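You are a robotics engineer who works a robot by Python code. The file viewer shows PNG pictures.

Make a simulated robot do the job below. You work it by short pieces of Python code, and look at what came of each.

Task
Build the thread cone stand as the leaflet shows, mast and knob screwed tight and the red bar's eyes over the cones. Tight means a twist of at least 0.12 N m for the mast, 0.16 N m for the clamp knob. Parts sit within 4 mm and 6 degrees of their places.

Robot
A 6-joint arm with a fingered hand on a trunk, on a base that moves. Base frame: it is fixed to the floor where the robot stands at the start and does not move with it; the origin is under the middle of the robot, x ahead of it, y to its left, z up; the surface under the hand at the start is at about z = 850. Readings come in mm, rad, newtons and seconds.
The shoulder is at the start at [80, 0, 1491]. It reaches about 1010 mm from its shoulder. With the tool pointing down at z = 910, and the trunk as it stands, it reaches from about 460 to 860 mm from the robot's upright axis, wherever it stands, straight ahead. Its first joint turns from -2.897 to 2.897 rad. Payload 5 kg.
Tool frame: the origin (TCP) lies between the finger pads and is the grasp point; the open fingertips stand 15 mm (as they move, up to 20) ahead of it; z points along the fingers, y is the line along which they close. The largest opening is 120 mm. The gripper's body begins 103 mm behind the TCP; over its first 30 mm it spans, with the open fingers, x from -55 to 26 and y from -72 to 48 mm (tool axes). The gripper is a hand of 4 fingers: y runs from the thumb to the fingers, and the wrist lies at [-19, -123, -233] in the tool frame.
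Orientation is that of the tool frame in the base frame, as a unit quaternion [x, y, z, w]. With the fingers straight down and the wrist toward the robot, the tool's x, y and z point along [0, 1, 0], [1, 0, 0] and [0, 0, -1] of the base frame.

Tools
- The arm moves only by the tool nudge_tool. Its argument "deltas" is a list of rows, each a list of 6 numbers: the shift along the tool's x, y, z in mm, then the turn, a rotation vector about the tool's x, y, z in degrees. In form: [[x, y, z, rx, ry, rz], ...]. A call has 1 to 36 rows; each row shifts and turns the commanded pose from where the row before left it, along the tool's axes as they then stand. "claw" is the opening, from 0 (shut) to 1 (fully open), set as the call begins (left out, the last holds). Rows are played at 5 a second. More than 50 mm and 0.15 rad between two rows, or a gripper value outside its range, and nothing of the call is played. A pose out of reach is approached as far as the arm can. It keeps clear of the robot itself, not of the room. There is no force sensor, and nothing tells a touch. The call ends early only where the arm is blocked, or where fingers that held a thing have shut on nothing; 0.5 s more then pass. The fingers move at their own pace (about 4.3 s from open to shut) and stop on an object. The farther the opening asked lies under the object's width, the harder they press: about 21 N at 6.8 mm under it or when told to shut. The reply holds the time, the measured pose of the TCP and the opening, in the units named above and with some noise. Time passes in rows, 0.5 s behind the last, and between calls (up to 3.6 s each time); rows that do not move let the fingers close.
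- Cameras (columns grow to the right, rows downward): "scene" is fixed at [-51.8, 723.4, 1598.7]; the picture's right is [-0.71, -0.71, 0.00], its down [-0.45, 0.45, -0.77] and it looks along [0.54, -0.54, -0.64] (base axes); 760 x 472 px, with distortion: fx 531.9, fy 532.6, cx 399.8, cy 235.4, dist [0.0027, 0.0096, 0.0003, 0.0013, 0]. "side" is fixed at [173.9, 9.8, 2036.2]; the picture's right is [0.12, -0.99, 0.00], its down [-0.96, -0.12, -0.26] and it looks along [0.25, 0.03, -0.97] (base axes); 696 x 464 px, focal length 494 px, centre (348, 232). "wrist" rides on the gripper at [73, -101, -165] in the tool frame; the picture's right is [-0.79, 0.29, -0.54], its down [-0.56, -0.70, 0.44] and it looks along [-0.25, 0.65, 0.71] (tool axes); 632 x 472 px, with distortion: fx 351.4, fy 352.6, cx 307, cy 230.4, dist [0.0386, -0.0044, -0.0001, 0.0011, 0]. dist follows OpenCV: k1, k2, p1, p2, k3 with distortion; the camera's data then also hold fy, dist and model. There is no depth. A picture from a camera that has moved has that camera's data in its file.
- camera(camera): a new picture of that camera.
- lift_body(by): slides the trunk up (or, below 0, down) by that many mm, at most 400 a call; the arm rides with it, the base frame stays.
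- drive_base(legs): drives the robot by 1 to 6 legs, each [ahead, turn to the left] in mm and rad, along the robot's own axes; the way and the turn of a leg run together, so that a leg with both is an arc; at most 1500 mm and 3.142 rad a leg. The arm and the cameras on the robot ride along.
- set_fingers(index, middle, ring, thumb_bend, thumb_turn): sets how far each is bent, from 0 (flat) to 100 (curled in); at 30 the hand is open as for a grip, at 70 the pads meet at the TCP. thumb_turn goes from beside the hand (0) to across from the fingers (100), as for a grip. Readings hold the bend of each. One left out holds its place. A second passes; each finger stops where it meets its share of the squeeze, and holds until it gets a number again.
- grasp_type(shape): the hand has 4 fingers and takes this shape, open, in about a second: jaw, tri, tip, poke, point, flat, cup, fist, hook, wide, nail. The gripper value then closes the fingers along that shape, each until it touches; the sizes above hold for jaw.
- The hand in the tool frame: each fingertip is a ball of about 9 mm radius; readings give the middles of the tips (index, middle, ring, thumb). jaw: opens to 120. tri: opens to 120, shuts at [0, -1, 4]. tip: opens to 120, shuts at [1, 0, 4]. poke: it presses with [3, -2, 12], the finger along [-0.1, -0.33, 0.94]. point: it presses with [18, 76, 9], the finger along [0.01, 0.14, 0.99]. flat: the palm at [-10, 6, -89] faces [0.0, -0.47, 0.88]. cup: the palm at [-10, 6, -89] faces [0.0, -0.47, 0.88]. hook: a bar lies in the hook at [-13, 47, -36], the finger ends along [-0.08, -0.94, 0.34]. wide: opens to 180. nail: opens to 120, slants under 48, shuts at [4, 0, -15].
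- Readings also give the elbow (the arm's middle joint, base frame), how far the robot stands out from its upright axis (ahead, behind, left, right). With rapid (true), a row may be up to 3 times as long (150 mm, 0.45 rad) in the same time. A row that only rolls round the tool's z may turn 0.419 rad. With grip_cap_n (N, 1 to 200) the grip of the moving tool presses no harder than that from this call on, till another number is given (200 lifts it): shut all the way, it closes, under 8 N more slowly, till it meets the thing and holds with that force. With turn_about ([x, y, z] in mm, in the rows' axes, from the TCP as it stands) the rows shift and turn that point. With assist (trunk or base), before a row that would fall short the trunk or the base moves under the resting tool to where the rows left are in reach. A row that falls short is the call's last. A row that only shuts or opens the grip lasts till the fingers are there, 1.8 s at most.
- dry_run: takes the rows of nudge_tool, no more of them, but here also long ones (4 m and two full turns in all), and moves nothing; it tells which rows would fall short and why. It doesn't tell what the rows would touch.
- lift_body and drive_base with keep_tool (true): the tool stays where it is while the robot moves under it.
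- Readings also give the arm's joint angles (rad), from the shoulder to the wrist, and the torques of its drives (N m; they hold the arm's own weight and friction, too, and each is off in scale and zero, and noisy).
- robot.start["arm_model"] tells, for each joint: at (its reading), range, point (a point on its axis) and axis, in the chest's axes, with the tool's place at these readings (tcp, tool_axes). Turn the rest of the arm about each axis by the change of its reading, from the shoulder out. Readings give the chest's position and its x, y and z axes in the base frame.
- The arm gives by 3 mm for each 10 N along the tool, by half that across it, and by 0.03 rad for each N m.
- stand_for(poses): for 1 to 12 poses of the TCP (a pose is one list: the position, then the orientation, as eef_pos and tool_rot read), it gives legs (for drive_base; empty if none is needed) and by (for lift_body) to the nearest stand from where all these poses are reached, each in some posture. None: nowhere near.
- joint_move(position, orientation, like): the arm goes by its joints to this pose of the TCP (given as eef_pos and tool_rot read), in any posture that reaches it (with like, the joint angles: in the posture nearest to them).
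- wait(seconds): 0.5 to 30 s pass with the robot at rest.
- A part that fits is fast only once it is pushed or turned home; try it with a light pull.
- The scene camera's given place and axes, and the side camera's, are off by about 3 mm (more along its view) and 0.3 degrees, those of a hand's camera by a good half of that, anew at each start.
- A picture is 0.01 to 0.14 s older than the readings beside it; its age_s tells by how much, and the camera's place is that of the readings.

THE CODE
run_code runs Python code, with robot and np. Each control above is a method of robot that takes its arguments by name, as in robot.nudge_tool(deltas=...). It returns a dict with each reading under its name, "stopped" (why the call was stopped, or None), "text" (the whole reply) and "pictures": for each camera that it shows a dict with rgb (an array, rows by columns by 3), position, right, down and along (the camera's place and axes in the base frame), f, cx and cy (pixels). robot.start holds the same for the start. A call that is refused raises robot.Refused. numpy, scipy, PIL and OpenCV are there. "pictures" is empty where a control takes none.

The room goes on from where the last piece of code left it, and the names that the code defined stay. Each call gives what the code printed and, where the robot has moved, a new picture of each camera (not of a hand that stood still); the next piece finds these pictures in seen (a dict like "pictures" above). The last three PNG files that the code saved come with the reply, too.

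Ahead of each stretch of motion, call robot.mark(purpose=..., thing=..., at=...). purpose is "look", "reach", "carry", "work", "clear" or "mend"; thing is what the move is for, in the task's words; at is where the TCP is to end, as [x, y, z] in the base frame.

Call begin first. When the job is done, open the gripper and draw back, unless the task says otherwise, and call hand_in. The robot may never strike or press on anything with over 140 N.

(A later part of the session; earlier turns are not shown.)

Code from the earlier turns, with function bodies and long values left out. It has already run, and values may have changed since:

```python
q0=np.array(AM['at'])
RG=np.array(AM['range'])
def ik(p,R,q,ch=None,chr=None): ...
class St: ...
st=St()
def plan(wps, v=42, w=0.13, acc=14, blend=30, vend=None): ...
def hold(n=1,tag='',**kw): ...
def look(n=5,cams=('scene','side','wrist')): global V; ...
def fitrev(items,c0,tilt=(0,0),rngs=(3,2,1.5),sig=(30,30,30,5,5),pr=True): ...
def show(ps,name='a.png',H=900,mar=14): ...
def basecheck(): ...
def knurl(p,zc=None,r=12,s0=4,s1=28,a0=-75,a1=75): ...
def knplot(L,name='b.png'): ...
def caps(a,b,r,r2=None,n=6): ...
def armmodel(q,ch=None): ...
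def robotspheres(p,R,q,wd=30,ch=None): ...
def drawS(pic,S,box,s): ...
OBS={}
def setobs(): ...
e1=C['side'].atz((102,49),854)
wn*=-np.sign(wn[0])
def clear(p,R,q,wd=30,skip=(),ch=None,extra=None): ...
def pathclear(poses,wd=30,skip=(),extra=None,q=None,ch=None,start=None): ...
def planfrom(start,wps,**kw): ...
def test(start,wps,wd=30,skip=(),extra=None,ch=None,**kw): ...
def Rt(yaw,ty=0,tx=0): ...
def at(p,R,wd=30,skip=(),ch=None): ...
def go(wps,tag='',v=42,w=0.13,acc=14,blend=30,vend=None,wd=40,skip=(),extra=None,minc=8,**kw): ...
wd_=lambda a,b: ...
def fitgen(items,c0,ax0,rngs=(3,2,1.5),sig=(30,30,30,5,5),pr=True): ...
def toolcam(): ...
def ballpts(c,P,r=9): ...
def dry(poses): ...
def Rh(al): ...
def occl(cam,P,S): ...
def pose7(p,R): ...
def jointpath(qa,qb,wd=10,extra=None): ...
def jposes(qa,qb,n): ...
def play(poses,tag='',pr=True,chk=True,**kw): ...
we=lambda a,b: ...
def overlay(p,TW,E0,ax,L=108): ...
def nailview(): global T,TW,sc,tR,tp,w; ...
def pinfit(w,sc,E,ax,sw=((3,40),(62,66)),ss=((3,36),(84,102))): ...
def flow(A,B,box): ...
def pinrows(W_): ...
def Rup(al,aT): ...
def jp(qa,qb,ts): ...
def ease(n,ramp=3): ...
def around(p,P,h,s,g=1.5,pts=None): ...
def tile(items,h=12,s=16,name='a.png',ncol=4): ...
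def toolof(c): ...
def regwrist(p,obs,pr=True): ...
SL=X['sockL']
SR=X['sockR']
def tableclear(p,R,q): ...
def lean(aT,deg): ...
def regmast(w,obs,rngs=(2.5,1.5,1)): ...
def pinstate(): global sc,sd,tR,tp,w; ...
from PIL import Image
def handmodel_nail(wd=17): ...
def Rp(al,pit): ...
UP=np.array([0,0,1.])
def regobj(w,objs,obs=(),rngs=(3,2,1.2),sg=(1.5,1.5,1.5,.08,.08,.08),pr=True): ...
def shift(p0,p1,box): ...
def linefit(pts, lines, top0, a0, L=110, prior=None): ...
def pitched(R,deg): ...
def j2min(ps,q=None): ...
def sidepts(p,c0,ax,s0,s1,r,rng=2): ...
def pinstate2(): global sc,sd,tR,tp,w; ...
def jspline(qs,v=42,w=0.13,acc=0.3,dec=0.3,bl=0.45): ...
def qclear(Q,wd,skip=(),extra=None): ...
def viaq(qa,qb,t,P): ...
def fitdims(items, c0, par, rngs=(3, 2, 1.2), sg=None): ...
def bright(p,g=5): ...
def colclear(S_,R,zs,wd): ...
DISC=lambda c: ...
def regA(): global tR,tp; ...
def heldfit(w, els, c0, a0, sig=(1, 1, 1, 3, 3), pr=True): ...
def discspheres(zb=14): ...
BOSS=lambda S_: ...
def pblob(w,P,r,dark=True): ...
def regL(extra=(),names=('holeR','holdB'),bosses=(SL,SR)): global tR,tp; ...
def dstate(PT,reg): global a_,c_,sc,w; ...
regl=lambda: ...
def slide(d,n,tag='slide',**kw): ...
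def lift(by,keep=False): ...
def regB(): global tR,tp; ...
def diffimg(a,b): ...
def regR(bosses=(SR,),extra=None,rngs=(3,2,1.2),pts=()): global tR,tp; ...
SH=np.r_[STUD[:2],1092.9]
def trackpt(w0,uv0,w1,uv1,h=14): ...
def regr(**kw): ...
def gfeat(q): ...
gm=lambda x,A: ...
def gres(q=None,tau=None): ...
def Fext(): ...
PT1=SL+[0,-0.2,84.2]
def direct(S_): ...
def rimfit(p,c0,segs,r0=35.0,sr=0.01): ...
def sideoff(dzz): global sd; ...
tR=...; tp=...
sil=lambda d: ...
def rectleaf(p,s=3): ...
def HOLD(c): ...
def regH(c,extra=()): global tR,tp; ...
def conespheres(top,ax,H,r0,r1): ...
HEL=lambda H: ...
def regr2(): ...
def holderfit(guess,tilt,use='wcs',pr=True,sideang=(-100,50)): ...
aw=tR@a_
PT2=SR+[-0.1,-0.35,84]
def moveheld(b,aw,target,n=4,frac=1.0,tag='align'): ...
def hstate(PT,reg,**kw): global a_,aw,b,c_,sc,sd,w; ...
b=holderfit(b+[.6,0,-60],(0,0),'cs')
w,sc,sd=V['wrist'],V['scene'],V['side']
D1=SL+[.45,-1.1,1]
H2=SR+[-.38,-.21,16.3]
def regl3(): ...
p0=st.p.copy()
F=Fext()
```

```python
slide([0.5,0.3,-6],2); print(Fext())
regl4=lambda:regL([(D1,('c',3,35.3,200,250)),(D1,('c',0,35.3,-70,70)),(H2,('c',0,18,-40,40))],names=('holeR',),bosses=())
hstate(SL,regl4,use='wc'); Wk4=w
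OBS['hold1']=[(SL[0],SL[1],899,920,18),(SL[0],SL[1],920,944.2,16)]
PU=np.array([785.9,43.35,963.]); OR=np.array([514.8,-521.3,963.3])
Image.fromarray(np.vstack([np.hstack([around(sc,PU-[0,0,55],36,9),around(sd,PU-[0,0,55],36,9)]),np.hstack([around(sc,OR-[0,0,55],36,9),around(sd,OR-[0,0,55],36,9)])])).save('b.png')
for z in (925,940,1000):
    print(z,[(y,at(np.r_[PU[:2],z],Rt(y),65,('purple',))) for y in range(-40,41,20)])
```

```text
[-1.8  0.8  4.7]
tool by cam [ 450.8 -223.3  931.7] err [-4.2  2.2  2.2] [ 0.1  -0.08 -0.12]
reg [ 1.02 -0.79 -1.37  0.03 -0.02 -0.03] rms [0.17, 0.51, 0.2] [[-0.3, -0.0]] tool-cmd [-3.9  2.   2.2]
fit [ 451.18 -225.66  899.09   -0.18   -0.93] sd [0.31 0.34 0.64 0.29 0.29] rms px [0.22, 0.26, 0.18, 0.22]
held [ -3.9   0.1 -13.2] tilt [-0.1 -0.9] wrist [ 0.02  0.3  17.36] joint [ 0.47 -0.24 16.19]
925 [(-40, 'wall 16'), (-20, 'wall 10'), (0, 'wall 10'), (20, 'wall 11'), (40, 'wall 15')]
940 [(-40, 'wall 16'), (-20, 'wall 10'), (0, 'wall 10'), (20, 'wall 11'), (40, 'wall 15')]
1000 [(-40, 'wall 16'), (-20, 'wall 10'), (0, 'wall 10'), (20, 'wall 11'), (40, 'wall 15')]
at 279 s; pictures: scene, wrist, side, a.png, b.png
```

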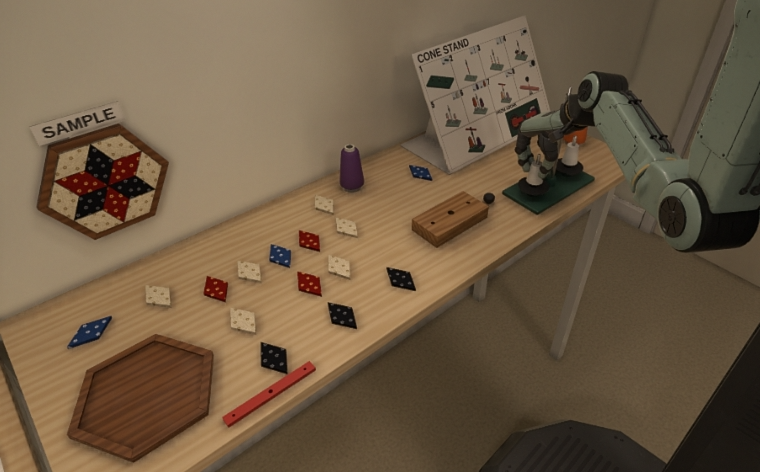

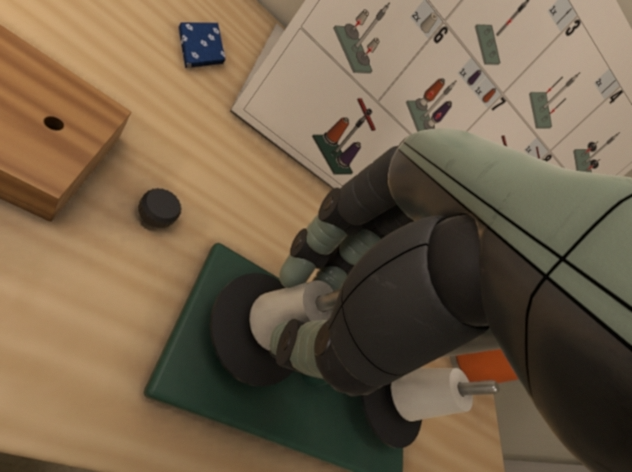

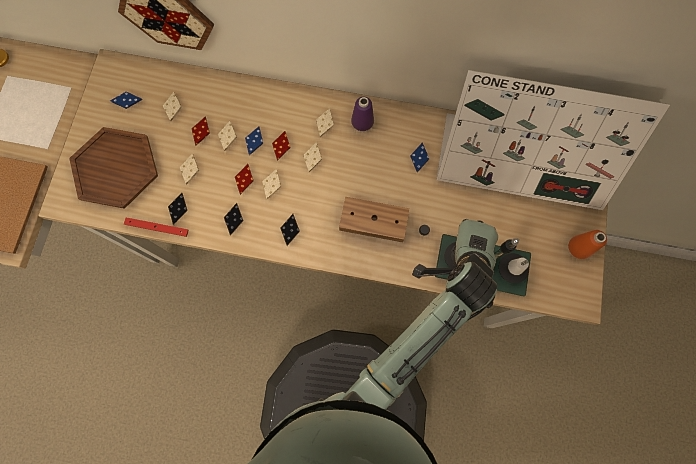

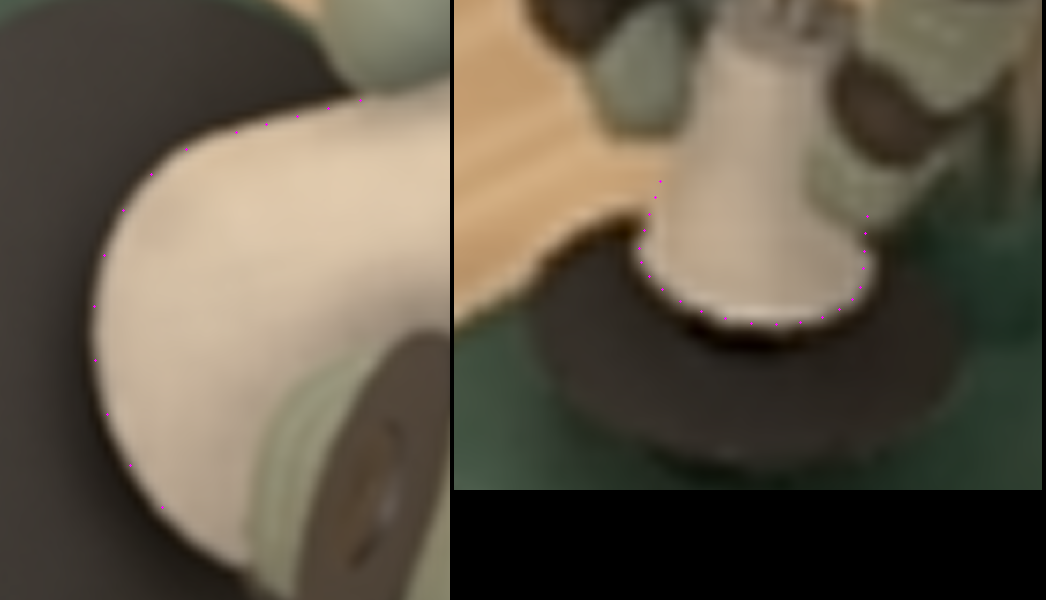

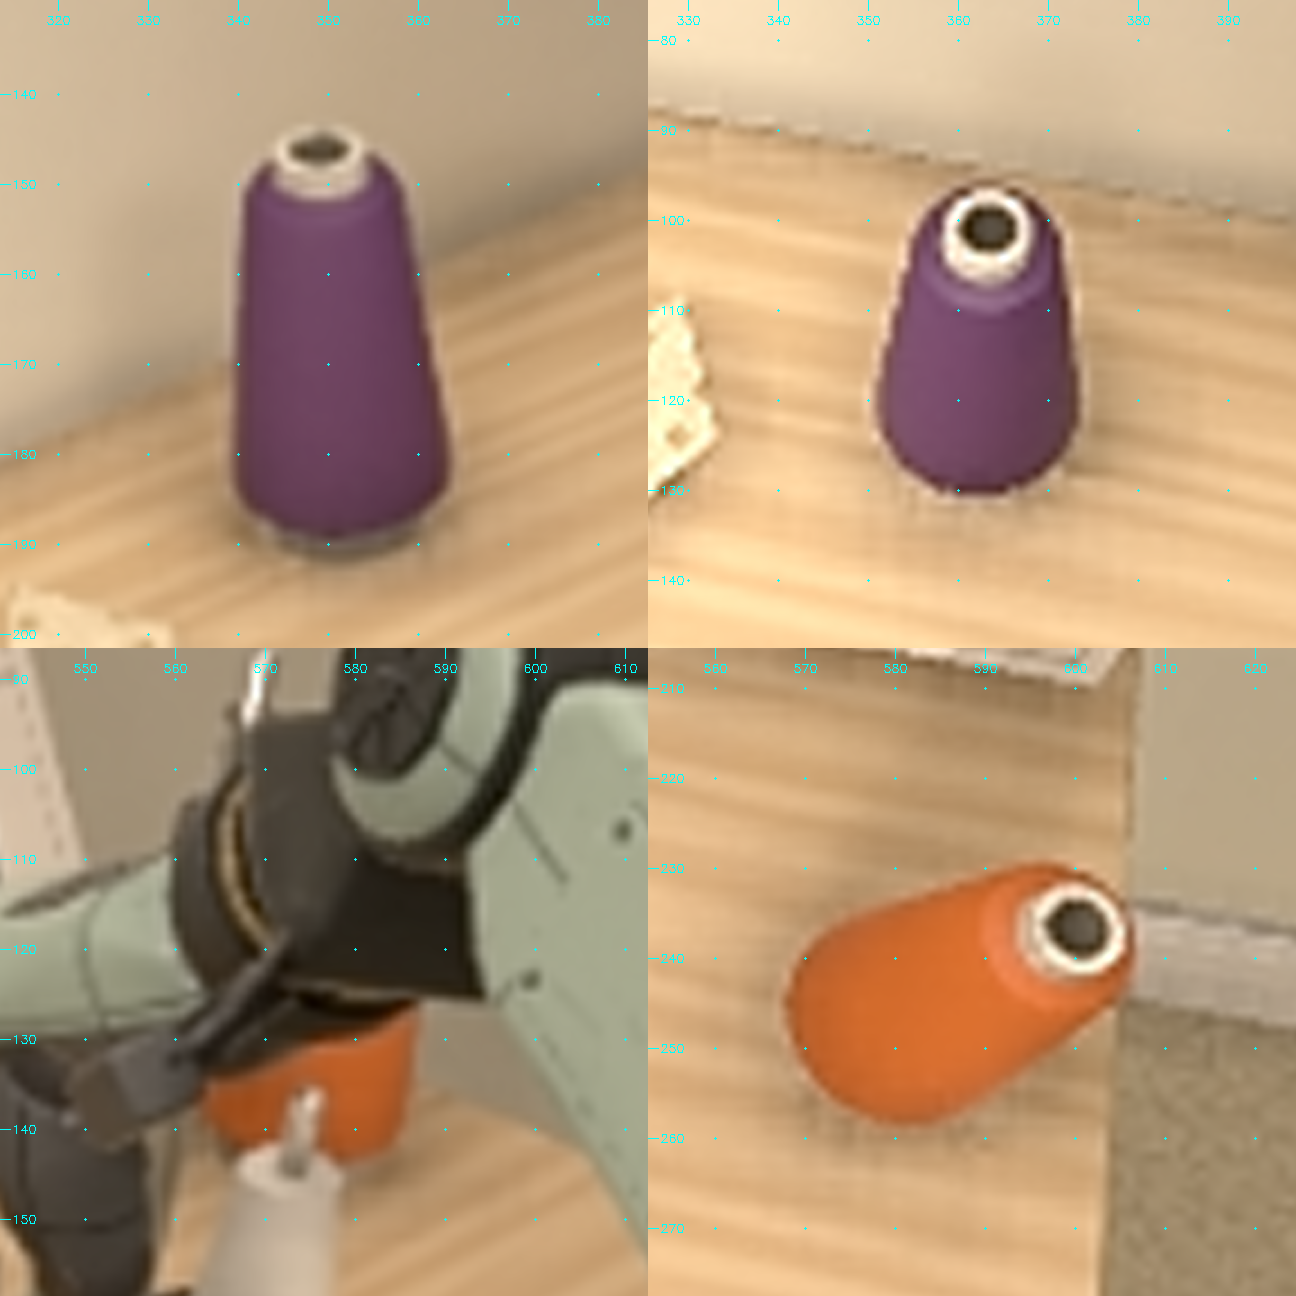

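```python
print(e1,wn,(PU-e1)@wn)
CONE=lambda:[('s',-92,-14,29.2,20.8,(1,-1))]
xy,dm=fitdims([(sc,lambda p:('s',-92,-14,p['r0'],p['r1'],(1,-1))),(sd,lambda p:('s',-92,-14,p['r0'],p['r1'],(1,-1))),
 (sc,lambda p:('c',p['zb'],p['rb'],-70,70)),(sd,lambda p:('c',p['zb'],p['rb'],-70,70)),(sc,lambda p:('c',-110.5,p['rt'],-50,50)),(sd,lambda p:('c',p['z0'],p['rh'],-180,170)),(sc,lambda p:('c',p['z0'],p['ro'],130,230))],PU,dict(r0=29.2,r1=20.8,zb=-102,rb=29.5,rt=24,z0=0,rh=7.5,ro=12))
show([sc,sd],'a.png',800)
for z in (938,1010):
    print(z,[(y,at(np.r_[PU[:2],z],Rt(y),65,('purple',))) for y in range(-70,81,10)])
for y in (40,50,60,70): print(y,ik(np.r_[PU[:2],938],Rt(y),q0)[0].round(2))
print(st.q, RG.round(2).tolist())
```

```text
[918.63380219 774.94179183 854.        ] [-0.99765498  0.06844375  0.        ] 82.3496527228002
[786.34  43.02] {'r0': 28.97, 'r1': 20.65, 'zb': -100.89, 'rb': 29.06, 'rt': 27.19, 'z0': -1.46, 'rh': 7.04, 'ro': 8.46} [0.09, 0.09, 0.13, 0.09, 0.17, 0.1, 0.06]
938 [(-70, 'wall 35 X'), (-60, 'wall 28'), (-50, 'wall 21'), (-40, 'wall 16'), (-30, 'wall 12'), (-20, 'wall 10'), (-10, 'wall 10'), (0, 'wall 10'), (10, 'wall 10'), (20, 'wall 11'), (30, 'wall 15'), (40, 'wall 15'), (50, 'wall 17'), (60, 'wall 20 X'), (70, 'wall 24 X'), (80, 'wall 26 X')]
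1010 [(-70, 'wall 35'), (-60, 'wall 28'), (-50, 'wall 21'), (-40, 'wall 16'), (-30, 'wall 12'), (-20, 'wall 10'), (-10, 'wall 10'), (0, 'wall 10'), (10, 'wall 10'), (20, 'wall 11'), (30, 'wall 15'), (40, 'wall 15'), (50, 'wall 17'), (60, 'wall 20'), (70, 'wall 24 X'), (80, 'wall 26 X')]
40 [ 0.08  0.73  0.    0.62  0.55 -0.94 -1.01]
50 [ 0.1   0.92  0.    0.24  0.69 -0.89 -1.34]
60 [ 0.11  0.88  0.    0.36  0.65 -1.06 -1.42]
70 [ 0.12  0.91  0.    0.33  0.65 -1.16 -1.56]
[ 0.649 -0.154  0.     1.888  0.204 -1.107 -0.506] [[-2.86, 2.86], [-1.15, 2.16], [0.0, 0.0], [0.03, 2.57], [-2.86, 2.86], [-2.01, 2.01], [-3.0, 3.0]]
at 279 s; pictures: a.png
```

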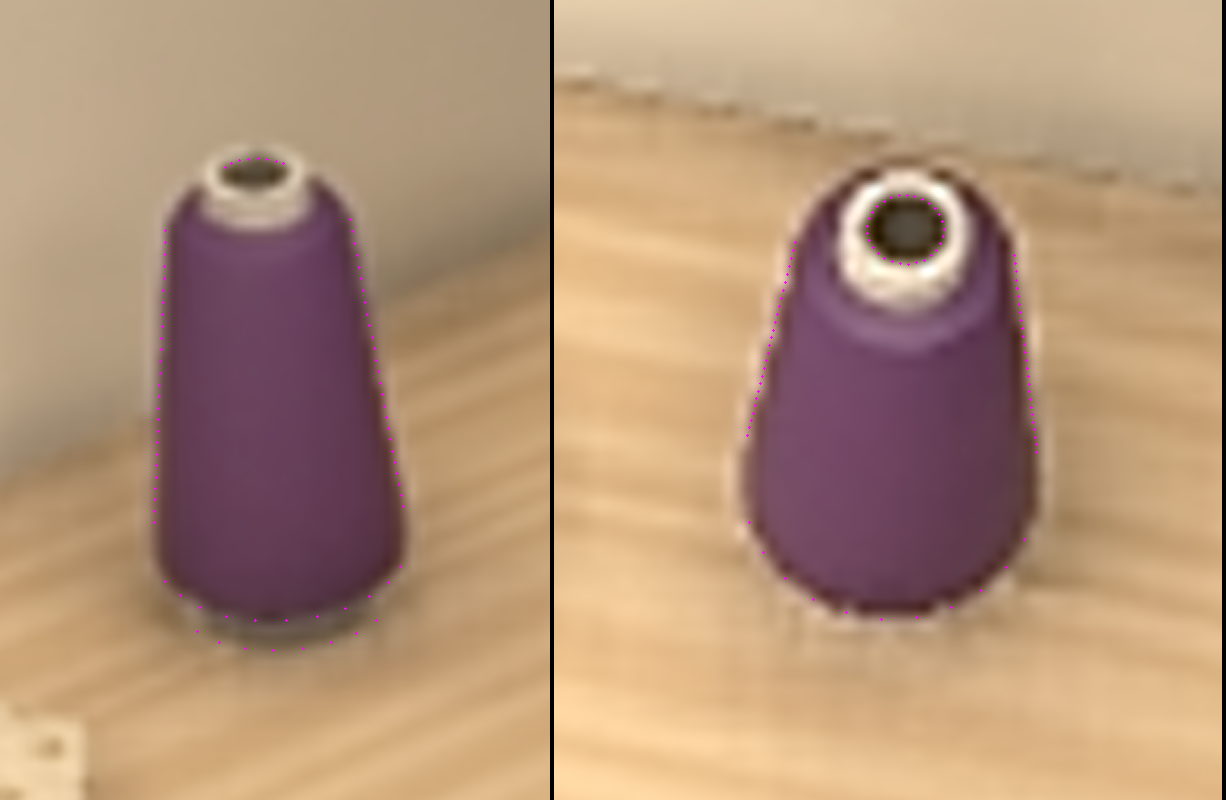

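```python
PU=np.array([786.3,43.05,962.5])
RP=Rt(30,0,-5); gP=PU-[0,0,32]-RP@np.array([0.3,0,4.5]); p0=st.p.copy()
print(gP,at(gP,RP,63,('purple',)),ik(gP,RP,q0)[0].round(2))
wp=[((p0[0],p0[1]+1,1000),None,22),((620,-70,1030),Rt(5,3,-2),80),(np.r_[gP[:2]-[8,4],1020],RP,25),(gP+[0,0,52],RP)]
ps=plan(wp)
for wd in (47,63): print(len(ps),pathclear(ps,wd,('hold1',)))
print(dry(ps))
for y in (-15,-6,0): print(y,colclear(SR,Rt(y,0,-5),(965,1000,1030,1060,1080),63))
```

```text
[786.11034411  42.59409196 934.98287614] wall 18 [ 0.08  0.6   0.    0.83  0.52 -0.86 -0.83]
15 {'ikerr': 0.0, 'mast': 14.4, 'purple': 6.4, 'pin1': 13.5, 'disc1': 25.2, 'wall': 21.4, 'jm': 0.52}
15 {'ikerr': 0.0, 'mast': 14.4, 'purple': 11.1, 'pin1': 21.4, 'disc1': 29.7, 'wall': 18.0, 'jm': 0.52}
every row is in reach
fingertips at the last pose, as now bent (base frame): [[793.0, 64.0, 986.0], [808.0, 46.0, 986.0], [790.0, 9.0, 1065.0], [766.0, 35.0, 984.0]]
-15   27/0.05
-6   27/0.10
0   27/0.13
at 279 s; pictures: scene, wrist, side
```

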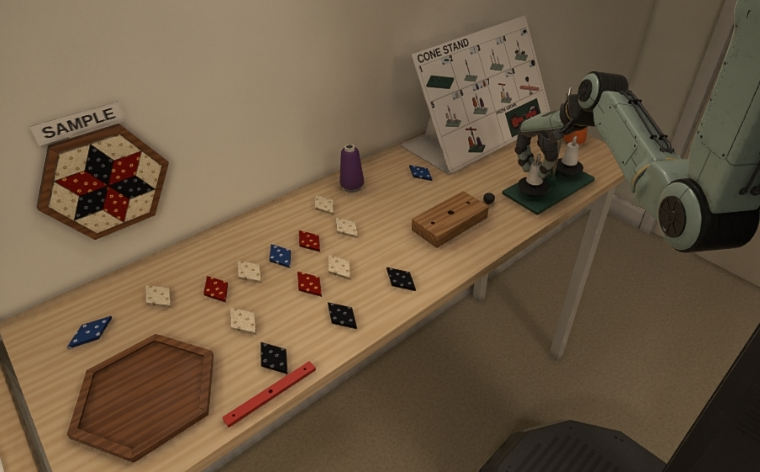

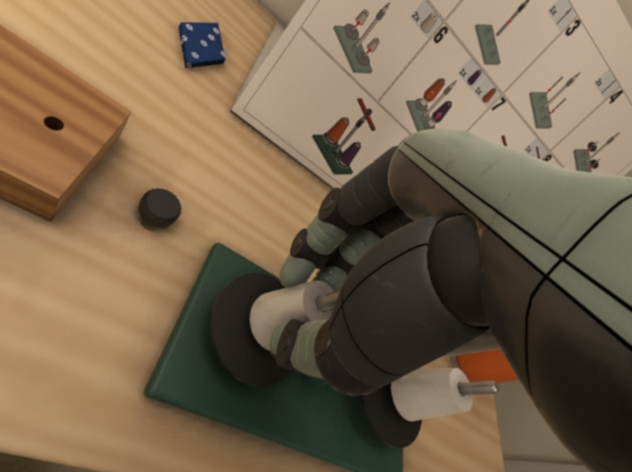

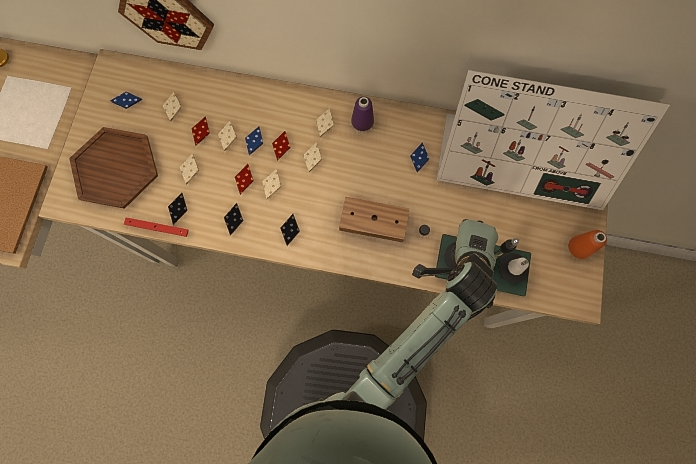

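```python
robot.mark(purpose='clear',thing='second cone holder',at=[float(st.p[0]),float(st.p[1]),1000.0])
hold(1,'open',claw=0.36)
robot.mark(purpose='reach',thing='purple cone',at=[float(v) for v in gP])
go(wp,'over purple',wd=63,skip=('hold1',),vend=9,claw=0.535)
look(20); w,sc,sd=V['wrist'],V['scene'],V['side']; print(Fext())
CEL=[('c',-0.7,7.1,-180,170),('s',-91.5,-14,29.0,20.7,(-1,)),('c',-100.4,29.1,-80,20)]
def regC(c,extra=()):
    global tp,tR
    tp,tR=regobj(w,[(c,e) for e in CEL]+list(extra),[pblob(w,c-[0,0,.7],7.3)],rngs=(4,2,1.2)); print('top in tool',(tR.T@(c-tp)).round(1),'grip pt',(tR.T@(c-[0,0,32]-tp)).round(1))
regC(PU); show([w],'a.png',800,40)
```

```text
open t 280.9 stop: None | cmd [ 455.  -225.5  929.5] yaw -12.0 err [-1.6  1.4  1.6] rot [ 0.07 -0.01 -0.18] w 41.5 ch 1556.2
    tips [[11.9, 30.5, 5.4], [-10.3, 31.1, 4.3], [-33.3, -8.0, -66.4], [-0.1, -32.1, 3.6]] bend [56.0, 55.0, 95.0, 57.0, 100.0] tau [0.27, 7.2, -0.02, 10.92, 0.67, 0.89, 0.13]
clearance {'ikerr': 0.0, 'mast': 14.4, 'purple': 11.1, 'pin1': 21.4, 'disc1': 29.7, 'wall': 18.0, 'jm': 0.52} 16 rows
over purple t 284.6 stop: None | cmd [786.1  42.6 987. ] yaw 30.0 err [-2.2  1.9  2.1] rot [0.17 0.01 0.05] w 62.7 ch 1556.2
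    tips [[12.1, 40.6, 4.4], [-10.0, 40.6, 4.5], [-33.3, -8.0, -66.4], [-0.3, -41.8, 3.9]] bend [49.0, 48.0, 95.0, 48.0, 100.0] tau [0.05, 19.45, -0.24, 11.17, 1.16, 0.77, 0.14]
tool by cam [781.6  44.1 987.8] err [-4.5  1.5  0.8] [ 0.16  0.2  -0.03]
[-0.1 -0.2 -0.2]
reg [ 1.12  0.02  2.57 -0.02 -0.01 -0.01] rms [1.04, 0.1, 0.35] [[0.3, -0.2]] tool-cmd [-1.4  1.3 -2.1]
top in tool [-1.6 -0.9 22.3] grip pt [-1.7 -3.6 54.2]
at 285 s; pictures: scene, wrist, side, a.png
```

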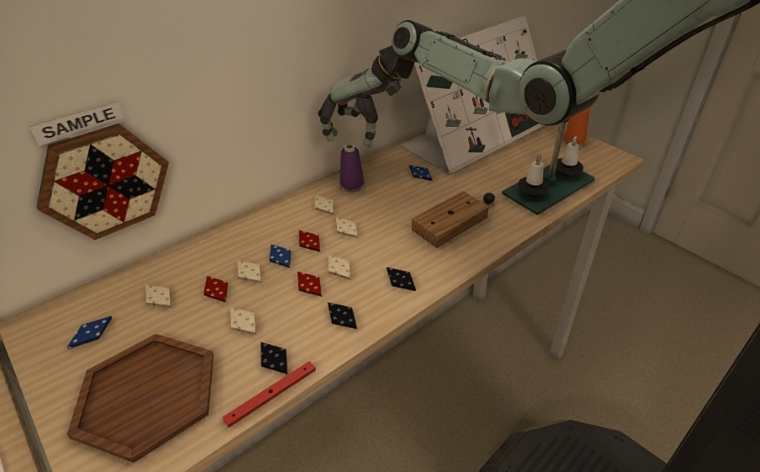

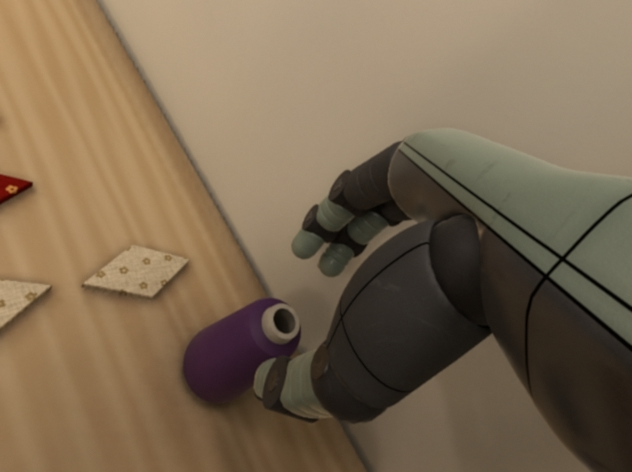

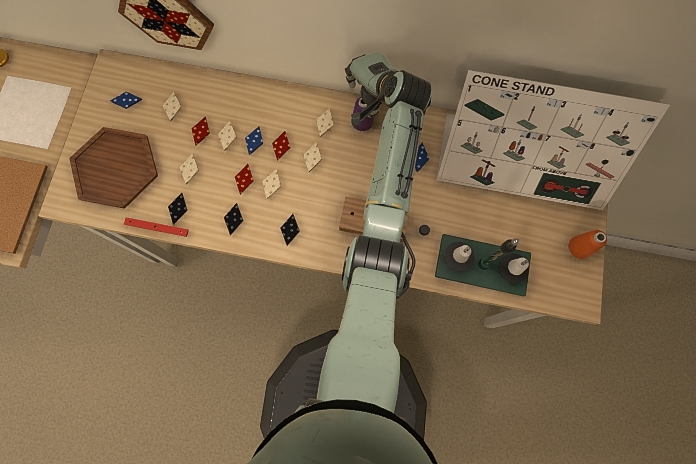

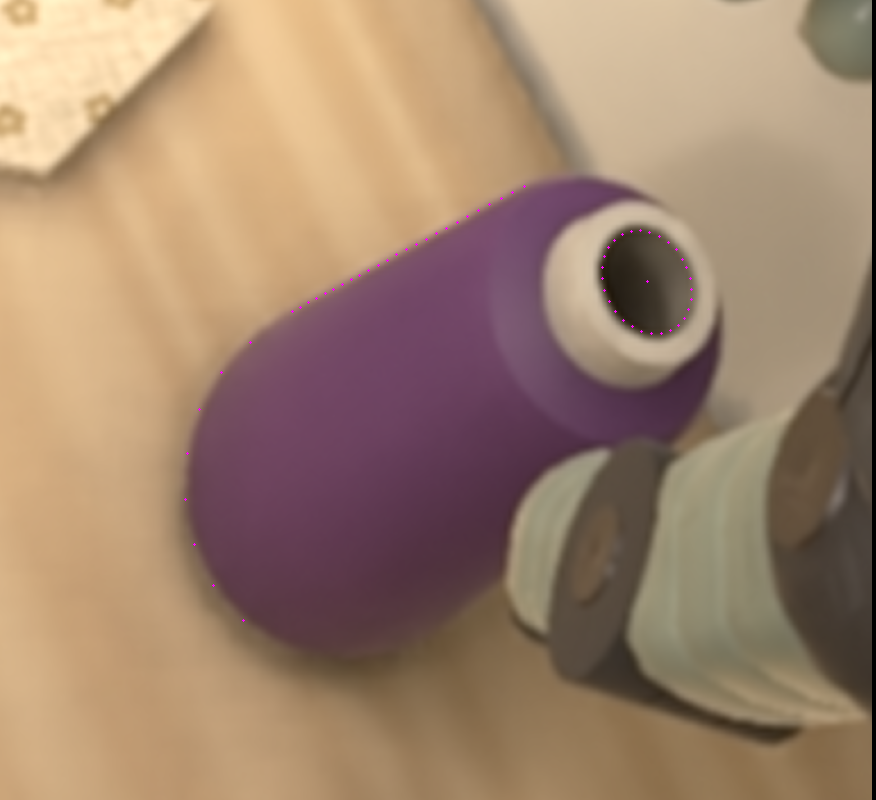

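```python
CEL=[('c',-0.7,7.8,-180,170),('s',-91.5,-14,29.0,20.5,(-1,)),('c',-100.4,29.1,-80,50)]
regC(PU)
d=PU-[0,0,32]-tR@np.array([0.5,0.3,4.3])-tp; print(d); p0=st.p.copy()
play([(p0+d*[min(1,t*1.8),min(1,t*1.8),t],st.R) for t in ease(5,2)],'down',pr=False); print(Fext())
look(20); w,sc,sd=V['wrist'],V['scene'],V['side']
Image.fromarray(np.hstack([around(sc,PU-[0,0,35],45,7),around(w,PU-[0,0,40],90,3.5)])).save('a.png')
```

```text
reg [ 1.11 -0.07  1.71 -0.01  0.02 -0.02] rms [0.17, 0.11, 0.26] [[0.3, -0.3]] tool-cmd [-2.   1.2 -1.5]
top in tool [-1.8 -0.4 23. ] grip pt [-1.9 -3.2 54.9]
[  1.85806395  -1.51639898 -50.73635064]
[-0.5 -0.4 -0.2]
tool by cam [784.8  40.3 939.2] err [-3.1 -0.8  2.9] [ 0.14  0.05 -0.03]
at 286 s; pictures: scene, wrist, side, a.png
```

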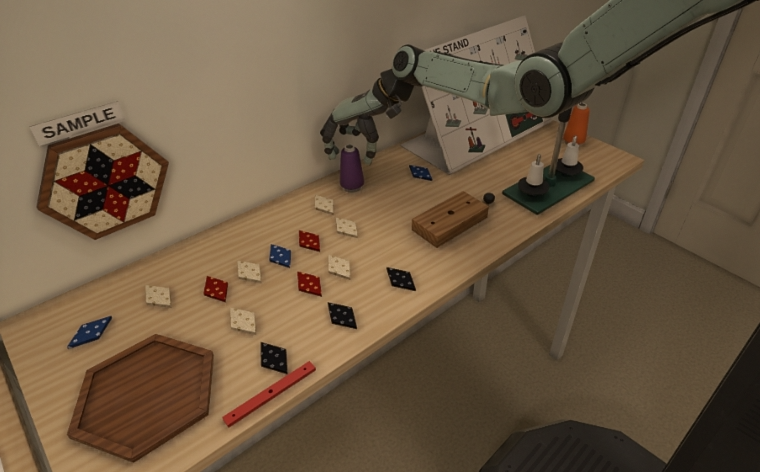

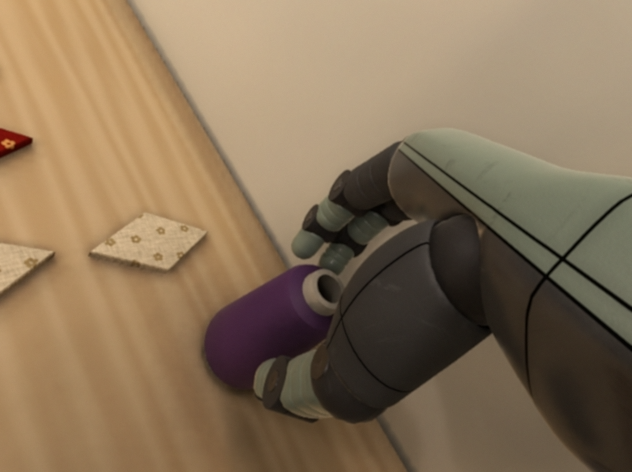

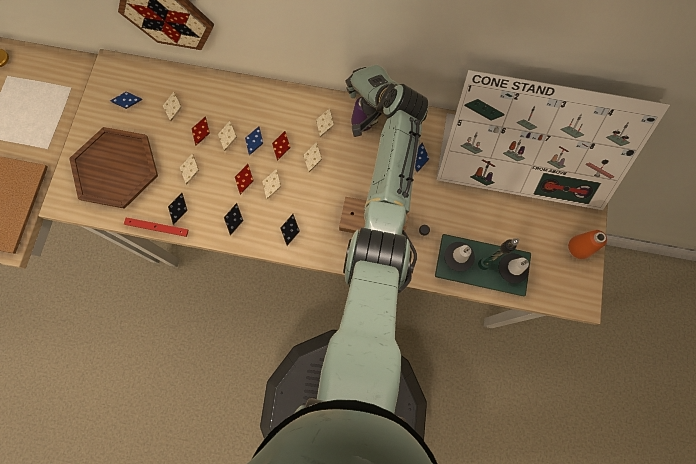

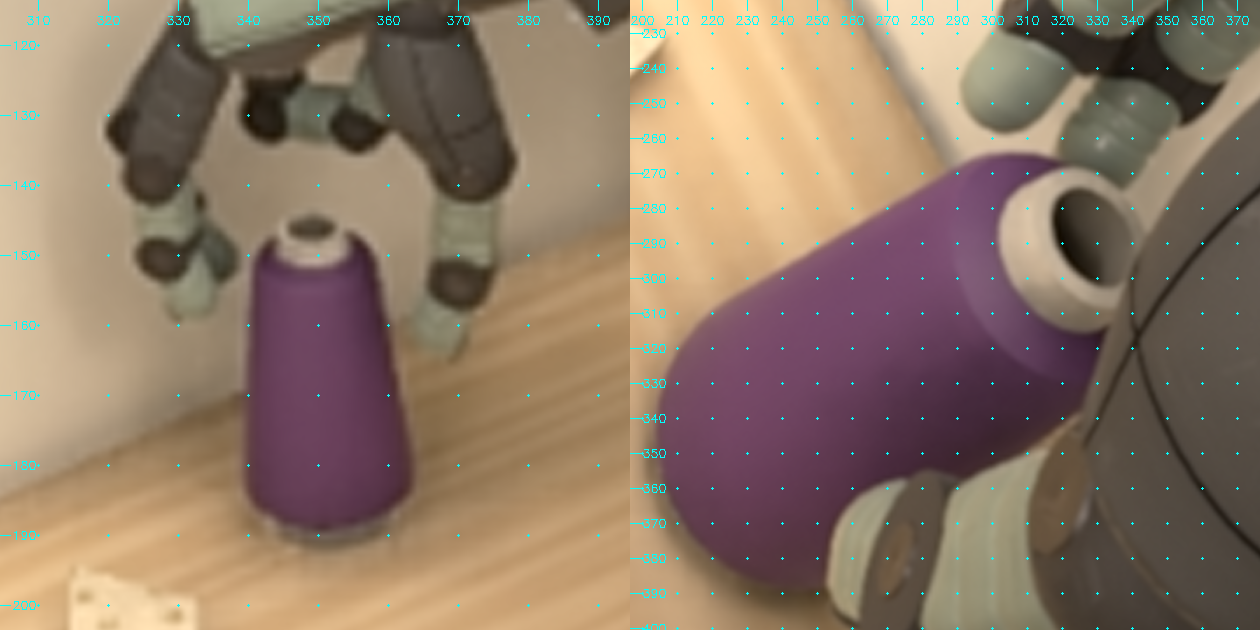

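```python
CEL=[('c',-0.7,7.8,-150,70),('s',-91.5,-14,29.0,20.5,(-1,)),('c',-100.4,29.1,-80,20)]
def regC(c,extra=()):
    global tp,tR
    tp,tR=regobj(w,[(c,e) for e in CEL]+list(extra),[],rngs=(4,2,1.2)); print('top in tool',(tR.T@(c-tp)).round(1),'grip pt',(tR.T@(c-[0,0,32]-tp)).round(1))
regC(PU); show([w],'b.png',700,30)
g=tR.T@(PU-[0,0,32]-tp)
topT=tR.T@(PU-tp); axT=tR.T@UP
if abs(g[0]-0.5)<2.5 and abs(g[1])<3:
    d=tR@(g-[0.5,0.3,4.3]); print(d)
    play([(st.p+d*0.8,st.R)]*4,'shut',claw=0,grip_cap_n=12); print(Fext()); topT=topT-tR.T@d*0.8
    look(20); w,sc,sd=V['wrist'],V['scene'],V['side']
    c_,a_=heldfit(w,[(1,e) for e in CEL],topT,axT,sig=(1.5,1.5,1.5,2,2)); print(c_,np.degrees((tR@a_)[:2]))
    w['ov']=[w['hv']]; show([w],'a.png',700,30)
```

```text
reg [-1.16 -1.27  1.04  0.   -0.01 -0.01] rms [0.23, 0.07, 0.25]  tool-cmd [-2.2  1.1  0.3]
top in tool [  0.5   3.1 -25.7] grip pt [0.5 0.3 6.1]
[ 0.19064048  0.07052248 -1.83225121]
shut t 287.3 stop: None | cmd [788.1  41.1 934.8] yaw 30.0 err [-1.6  3.   2.8] rot [ 0.01 -0.03  0.04] w 33.5 ch 1556.2
    tips [[11.9, 22.7, 4.2], [-11.9, 26.0, 4.6], [-33.3, -8.0, -66.4], [-0.3, -31.8, 4.5]] bend [60.0, 59.0, 95.0, 57.0, 100.0] tau [0.54, 19.21, -0.02, 10.19, 1.17, 0.65, 0.08]
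[-0.2  0.2  0.6]
tool by cam [784.   43.8 937.7] err [-4.1  2.6  2.9] [0.09 0.04 0.01]
fit [-1.11  0.02 28.21 -0.29 -3.61] sd [0.6  1.1  1.35 0.26 0.42] rms px [0.13, 0.08, 0.2]
[ -1.11338901  -0.02086037 -28.20515755] [-0.97361503 -1.07842473]
at 287 s; pictures: scene, wrist, side, b.png, a.png
```

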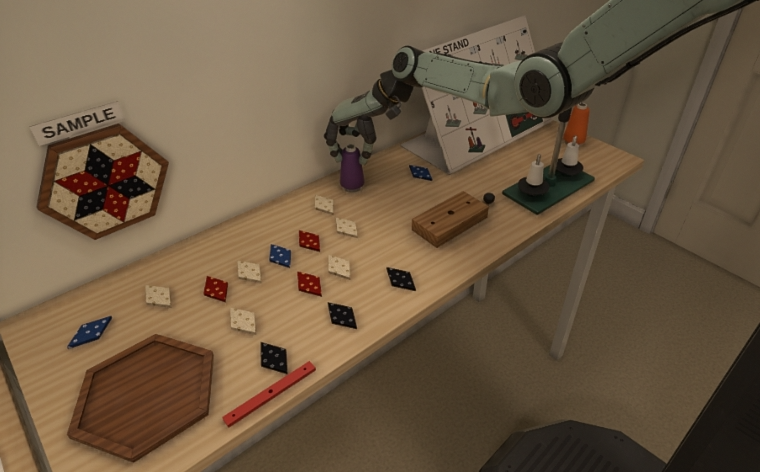

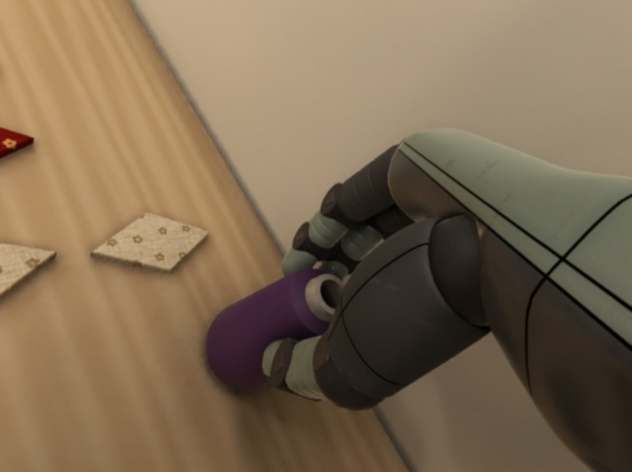

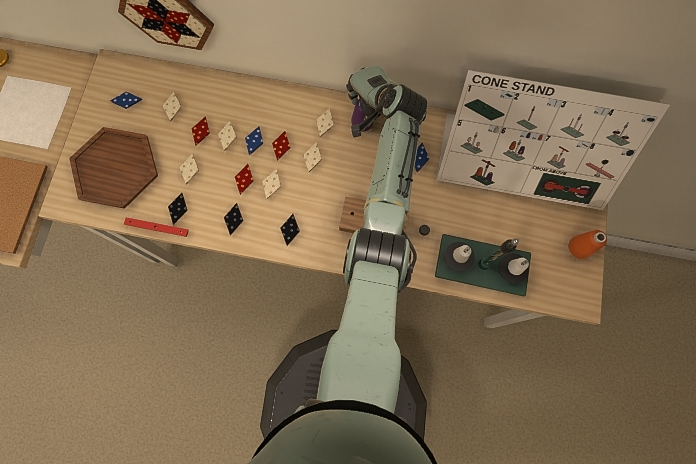

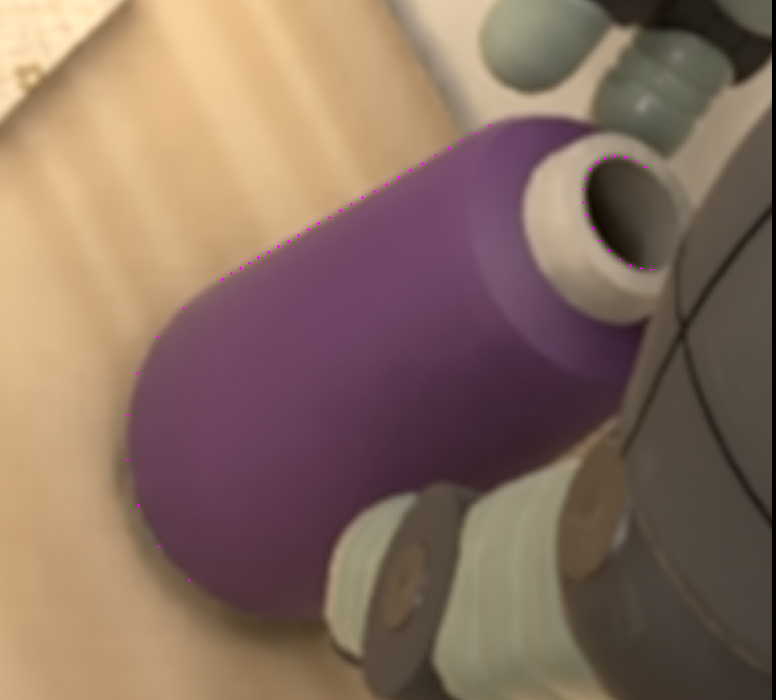

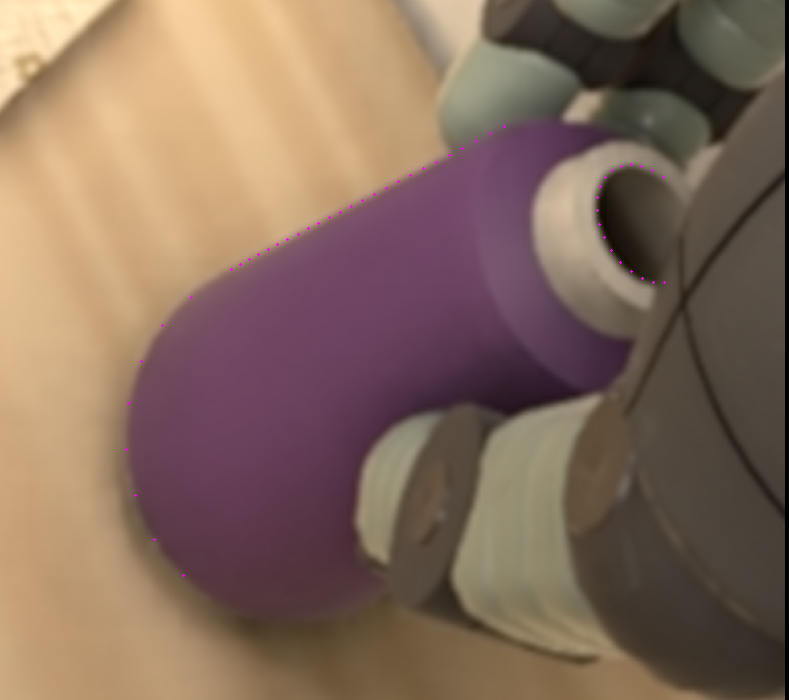

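```python
topT,axT=c_.copy(),a_.copy()
exC=conespheres(c_,a_,110,20,30.5); bT=c_-110*a_
RR=Rt(-6,0,-4); hov=PT2+[0,0,18]-RR@bT+[3.8,-1.6,0.5]; print(hov)
p0=st.p.copy(); OBS.pop('purple',None)
for wp in ([((p0[0]-3,p0[1],1000),None,35),((620,-110,1085),Rt(10,0,-4),80),((540,-290,1100),Rt(0,0,-4),50),((485,-360,1095),RR,30),(hov+[3,0,18],RR,12),(hov,RR)],
           [((p0[0]-3,p0[1],1000),None,35),((610,-130,1085),Rt(10,0,-4),80),((510,-335,1100),Rt(0,0,-4),50),(hov+[6,-3,22],RR,12),(hov,RR)]):
    ps=plan(wp,acc=10,vend=9); print(len(ps),pathclear(ps,42,(),exC))
```

```text
[ 442.836078   -356.25948417 1067.26026273]
20 {'ikerr': 0.0, 'mast': 25.5, 'pin2': 19.4, 'hold2': 41.0, 'wall': 19.4, 'jm': 0.39}
19 {'ikerr': 0.0, 'mast': 23.4, 'pin2': 19.4, 'hold2': 41.0, 'leaflet': 67.2, 'wall': 19.4, 'jm': 0.38}
at 287 s; pictures: none, as the robot has not moved
```

```python
robot.mark(purpose='carry',thing='purple cone',at=[float(SR[0]),float(SR[1]),972.0])
go(wp,'purple to pin2',wd=42,extra=exC,acc=10,vend=9)
print(Fext())
look(20); w,sc,sd=V['wrist'],V['scene'],V['side']
tp,tR=toolof(w['cam'])
c_,a_=heldfit(w,[(1,e) for e in CEL],topT,axT,sig=(1.5,1.5,1.5,3,3)); aw=tR@a_; print(c_,np.degrees(aw[:2]), tp+tR@(c_-110*a_)-PT2)
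w['ov']=[w['hv']]; show([w],'a.png',700,30)
Image.fromarray(np.hstack([around(sc,PT2+[0,0,20],50,7),around(sd,PT2+[0,0,20],50,7)])).save('b.png')
```

```text
clearance {'ikerr': 0.0, 'mast': 23.4, 'pin2': 19.4, 'hold2': 41.0, 'leaflet': 67.2, 'wall': 19.4, 'jm': 0.38} 19 rows
purple to pin2 t 291.6 stop: None | cmd [ 442.8 -356.3 1067.3] yaw -6.0 err [-1.6  1.7  3.2] rot [-0.05 -0.3   0.08] w 32.0 ch 1556.2
    tips [[10.9, 23.3, 5.3], [-10.7, 25.5, 4.7], [-33.4, -5.4, -77.7], [0.2, -29.1, 4.0]] bend [61.0, 59.0, 100.0, 58.0, 100.0] tau [-0.06, 12.59, -0.07, 10.44, 1.46, 0.71, 0.14]
[-0.3 -0.1 -0.3]
tool by cam [ 440.2 -354.6 1070.8] err [-2.6  1.7  3.5] [ 0.07 -0.38  0.07]
fit [-0.85  0.18 29.53  0.46 -3.44] sd [0.38 0.6  0.83 0.18 0.21] rms px [0.14, 0.08, 0.23]
[ -0.8542443   -0.18055277 -29.52694011] [-0.85109405  0.43127736] [ 1.99479139 -1.24425948 21.45857525]
at 292 s; pictures: scene, wrist, side, a.png, b.png
```

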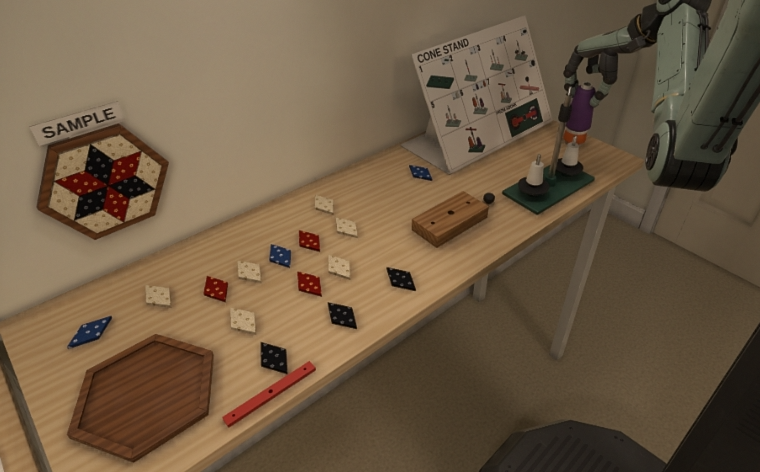

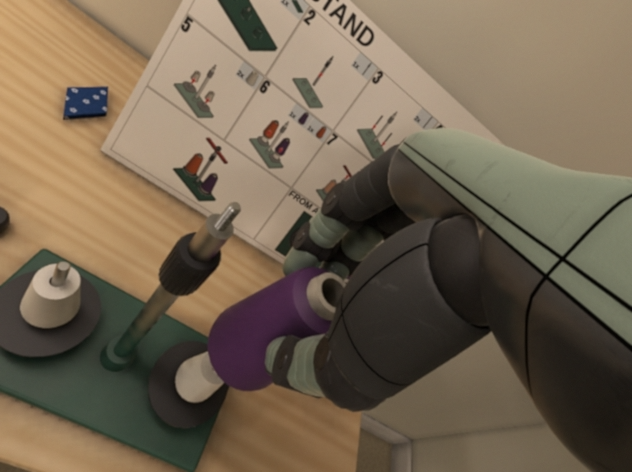

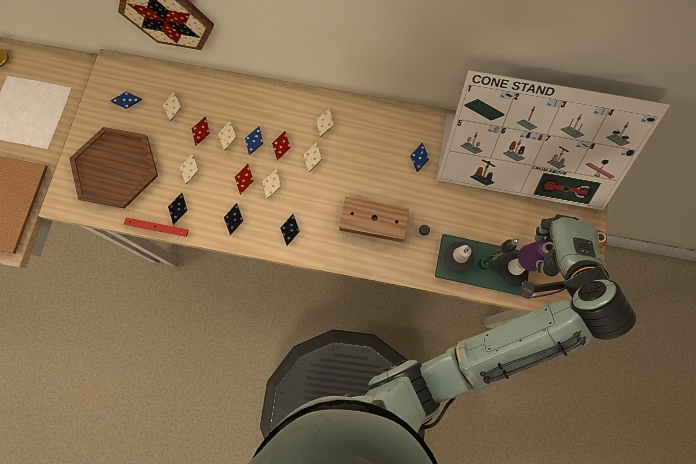

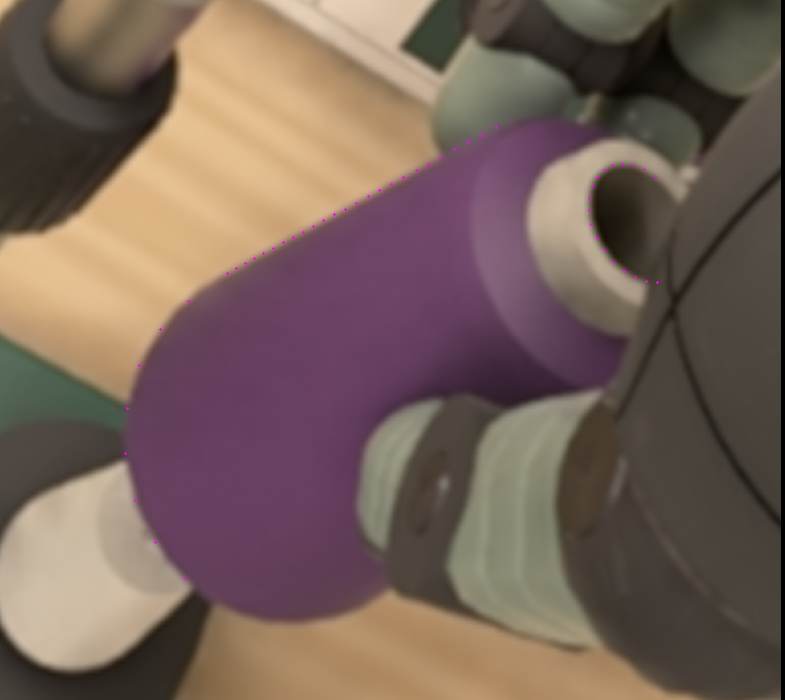

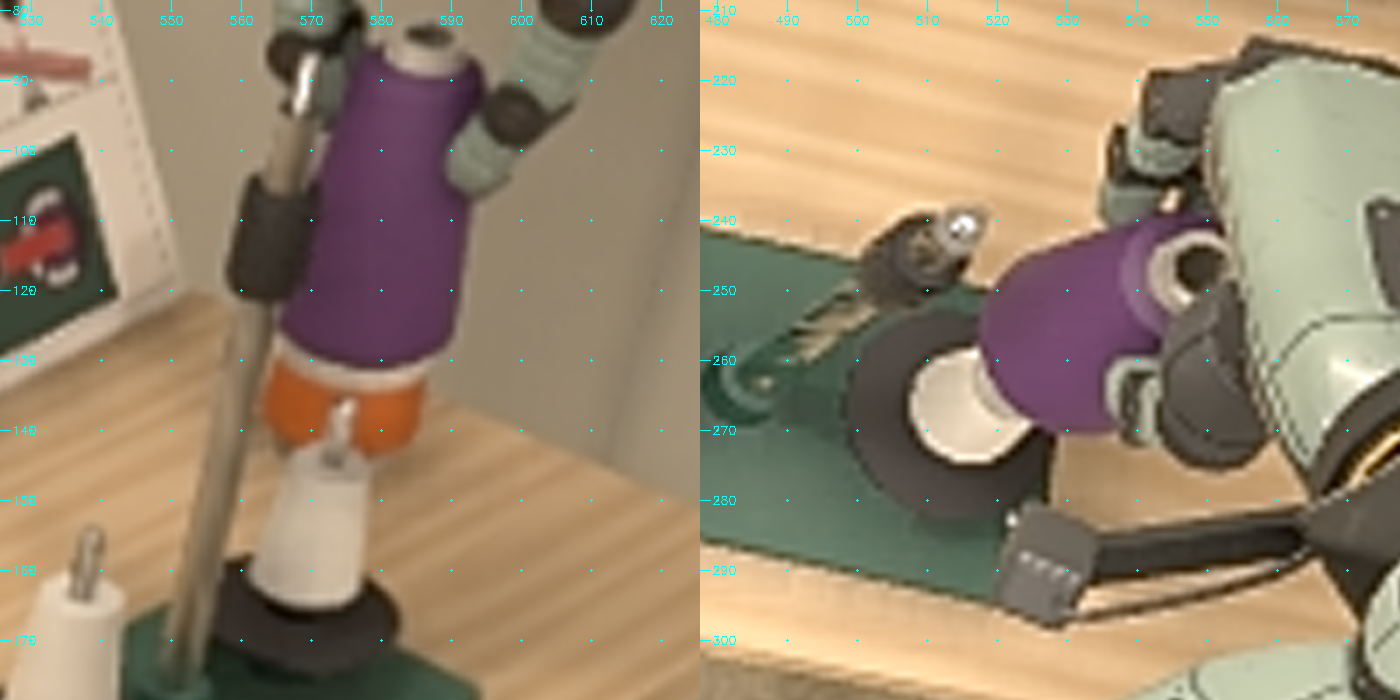

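```python
Wstud=w
H1=SL+[.45,-.3,16.2]
def regr3():
    regR(bosses=(),extra=[(D1,('c',3,35.3,130,200)),(H1,('c',0,18,-70,70)),(H1,('c',45,13.25,100,150)),(SH,('c',0,7,100,140)),(SH,('c',0,7,220,260))],rngs=(5,3,2,1.2))
regr3(); show([w],'b.png',800,10)
aw=tR@a_; top=tp+tR@c_
def conefit(top,aw,sides=(1,)):
    x=fitrev([(w,e) for e in CEL]+[(sc,('s',-91.5,-50,29,24.5,sides)),(sc,('c',-100.4,29.1,-40,70)),(sd,('c',-100.4,29.1,-70,70)),(sd,('c',-.7,7.5,-120,90))],top,np.degrees(aw[:2]),rngs=(2,1.2,1),sig=(3,3,3,1,1))
    a=np.r_[np.tan(np.radians(x[3:])),1]; a/=np.linalg.norm(a); return x[:3],a
top,aw=conefit(top,aw); b=top-110*aw; print(top-SR,b-SR); show([w,sc,sd],'a.png',600)
```

```text
reg [ 0.74 -0.02 -1.92  0.02 -0.05  0.09] rms [0.56, 0.23, 0.37, 0.4, 0.61, 0.94, 0.93, 0.49, 0.23]  tool-cmd [-3.4  1.7  3.2]
fit [ 438.87 -356.61 1097.51   -0.33   -0.22] sd [0.3  0.22 0.38 0.14 0.12] rms px [0.3, 0.14, 0.25, 0.08, 0.5, 0.15, 0.25]
[  1.01940993  -1.87798759 214.61536921] [  1.66051758  -1.45879179 104.61803626]
at 292 s; pictures: b.png, a.png
```

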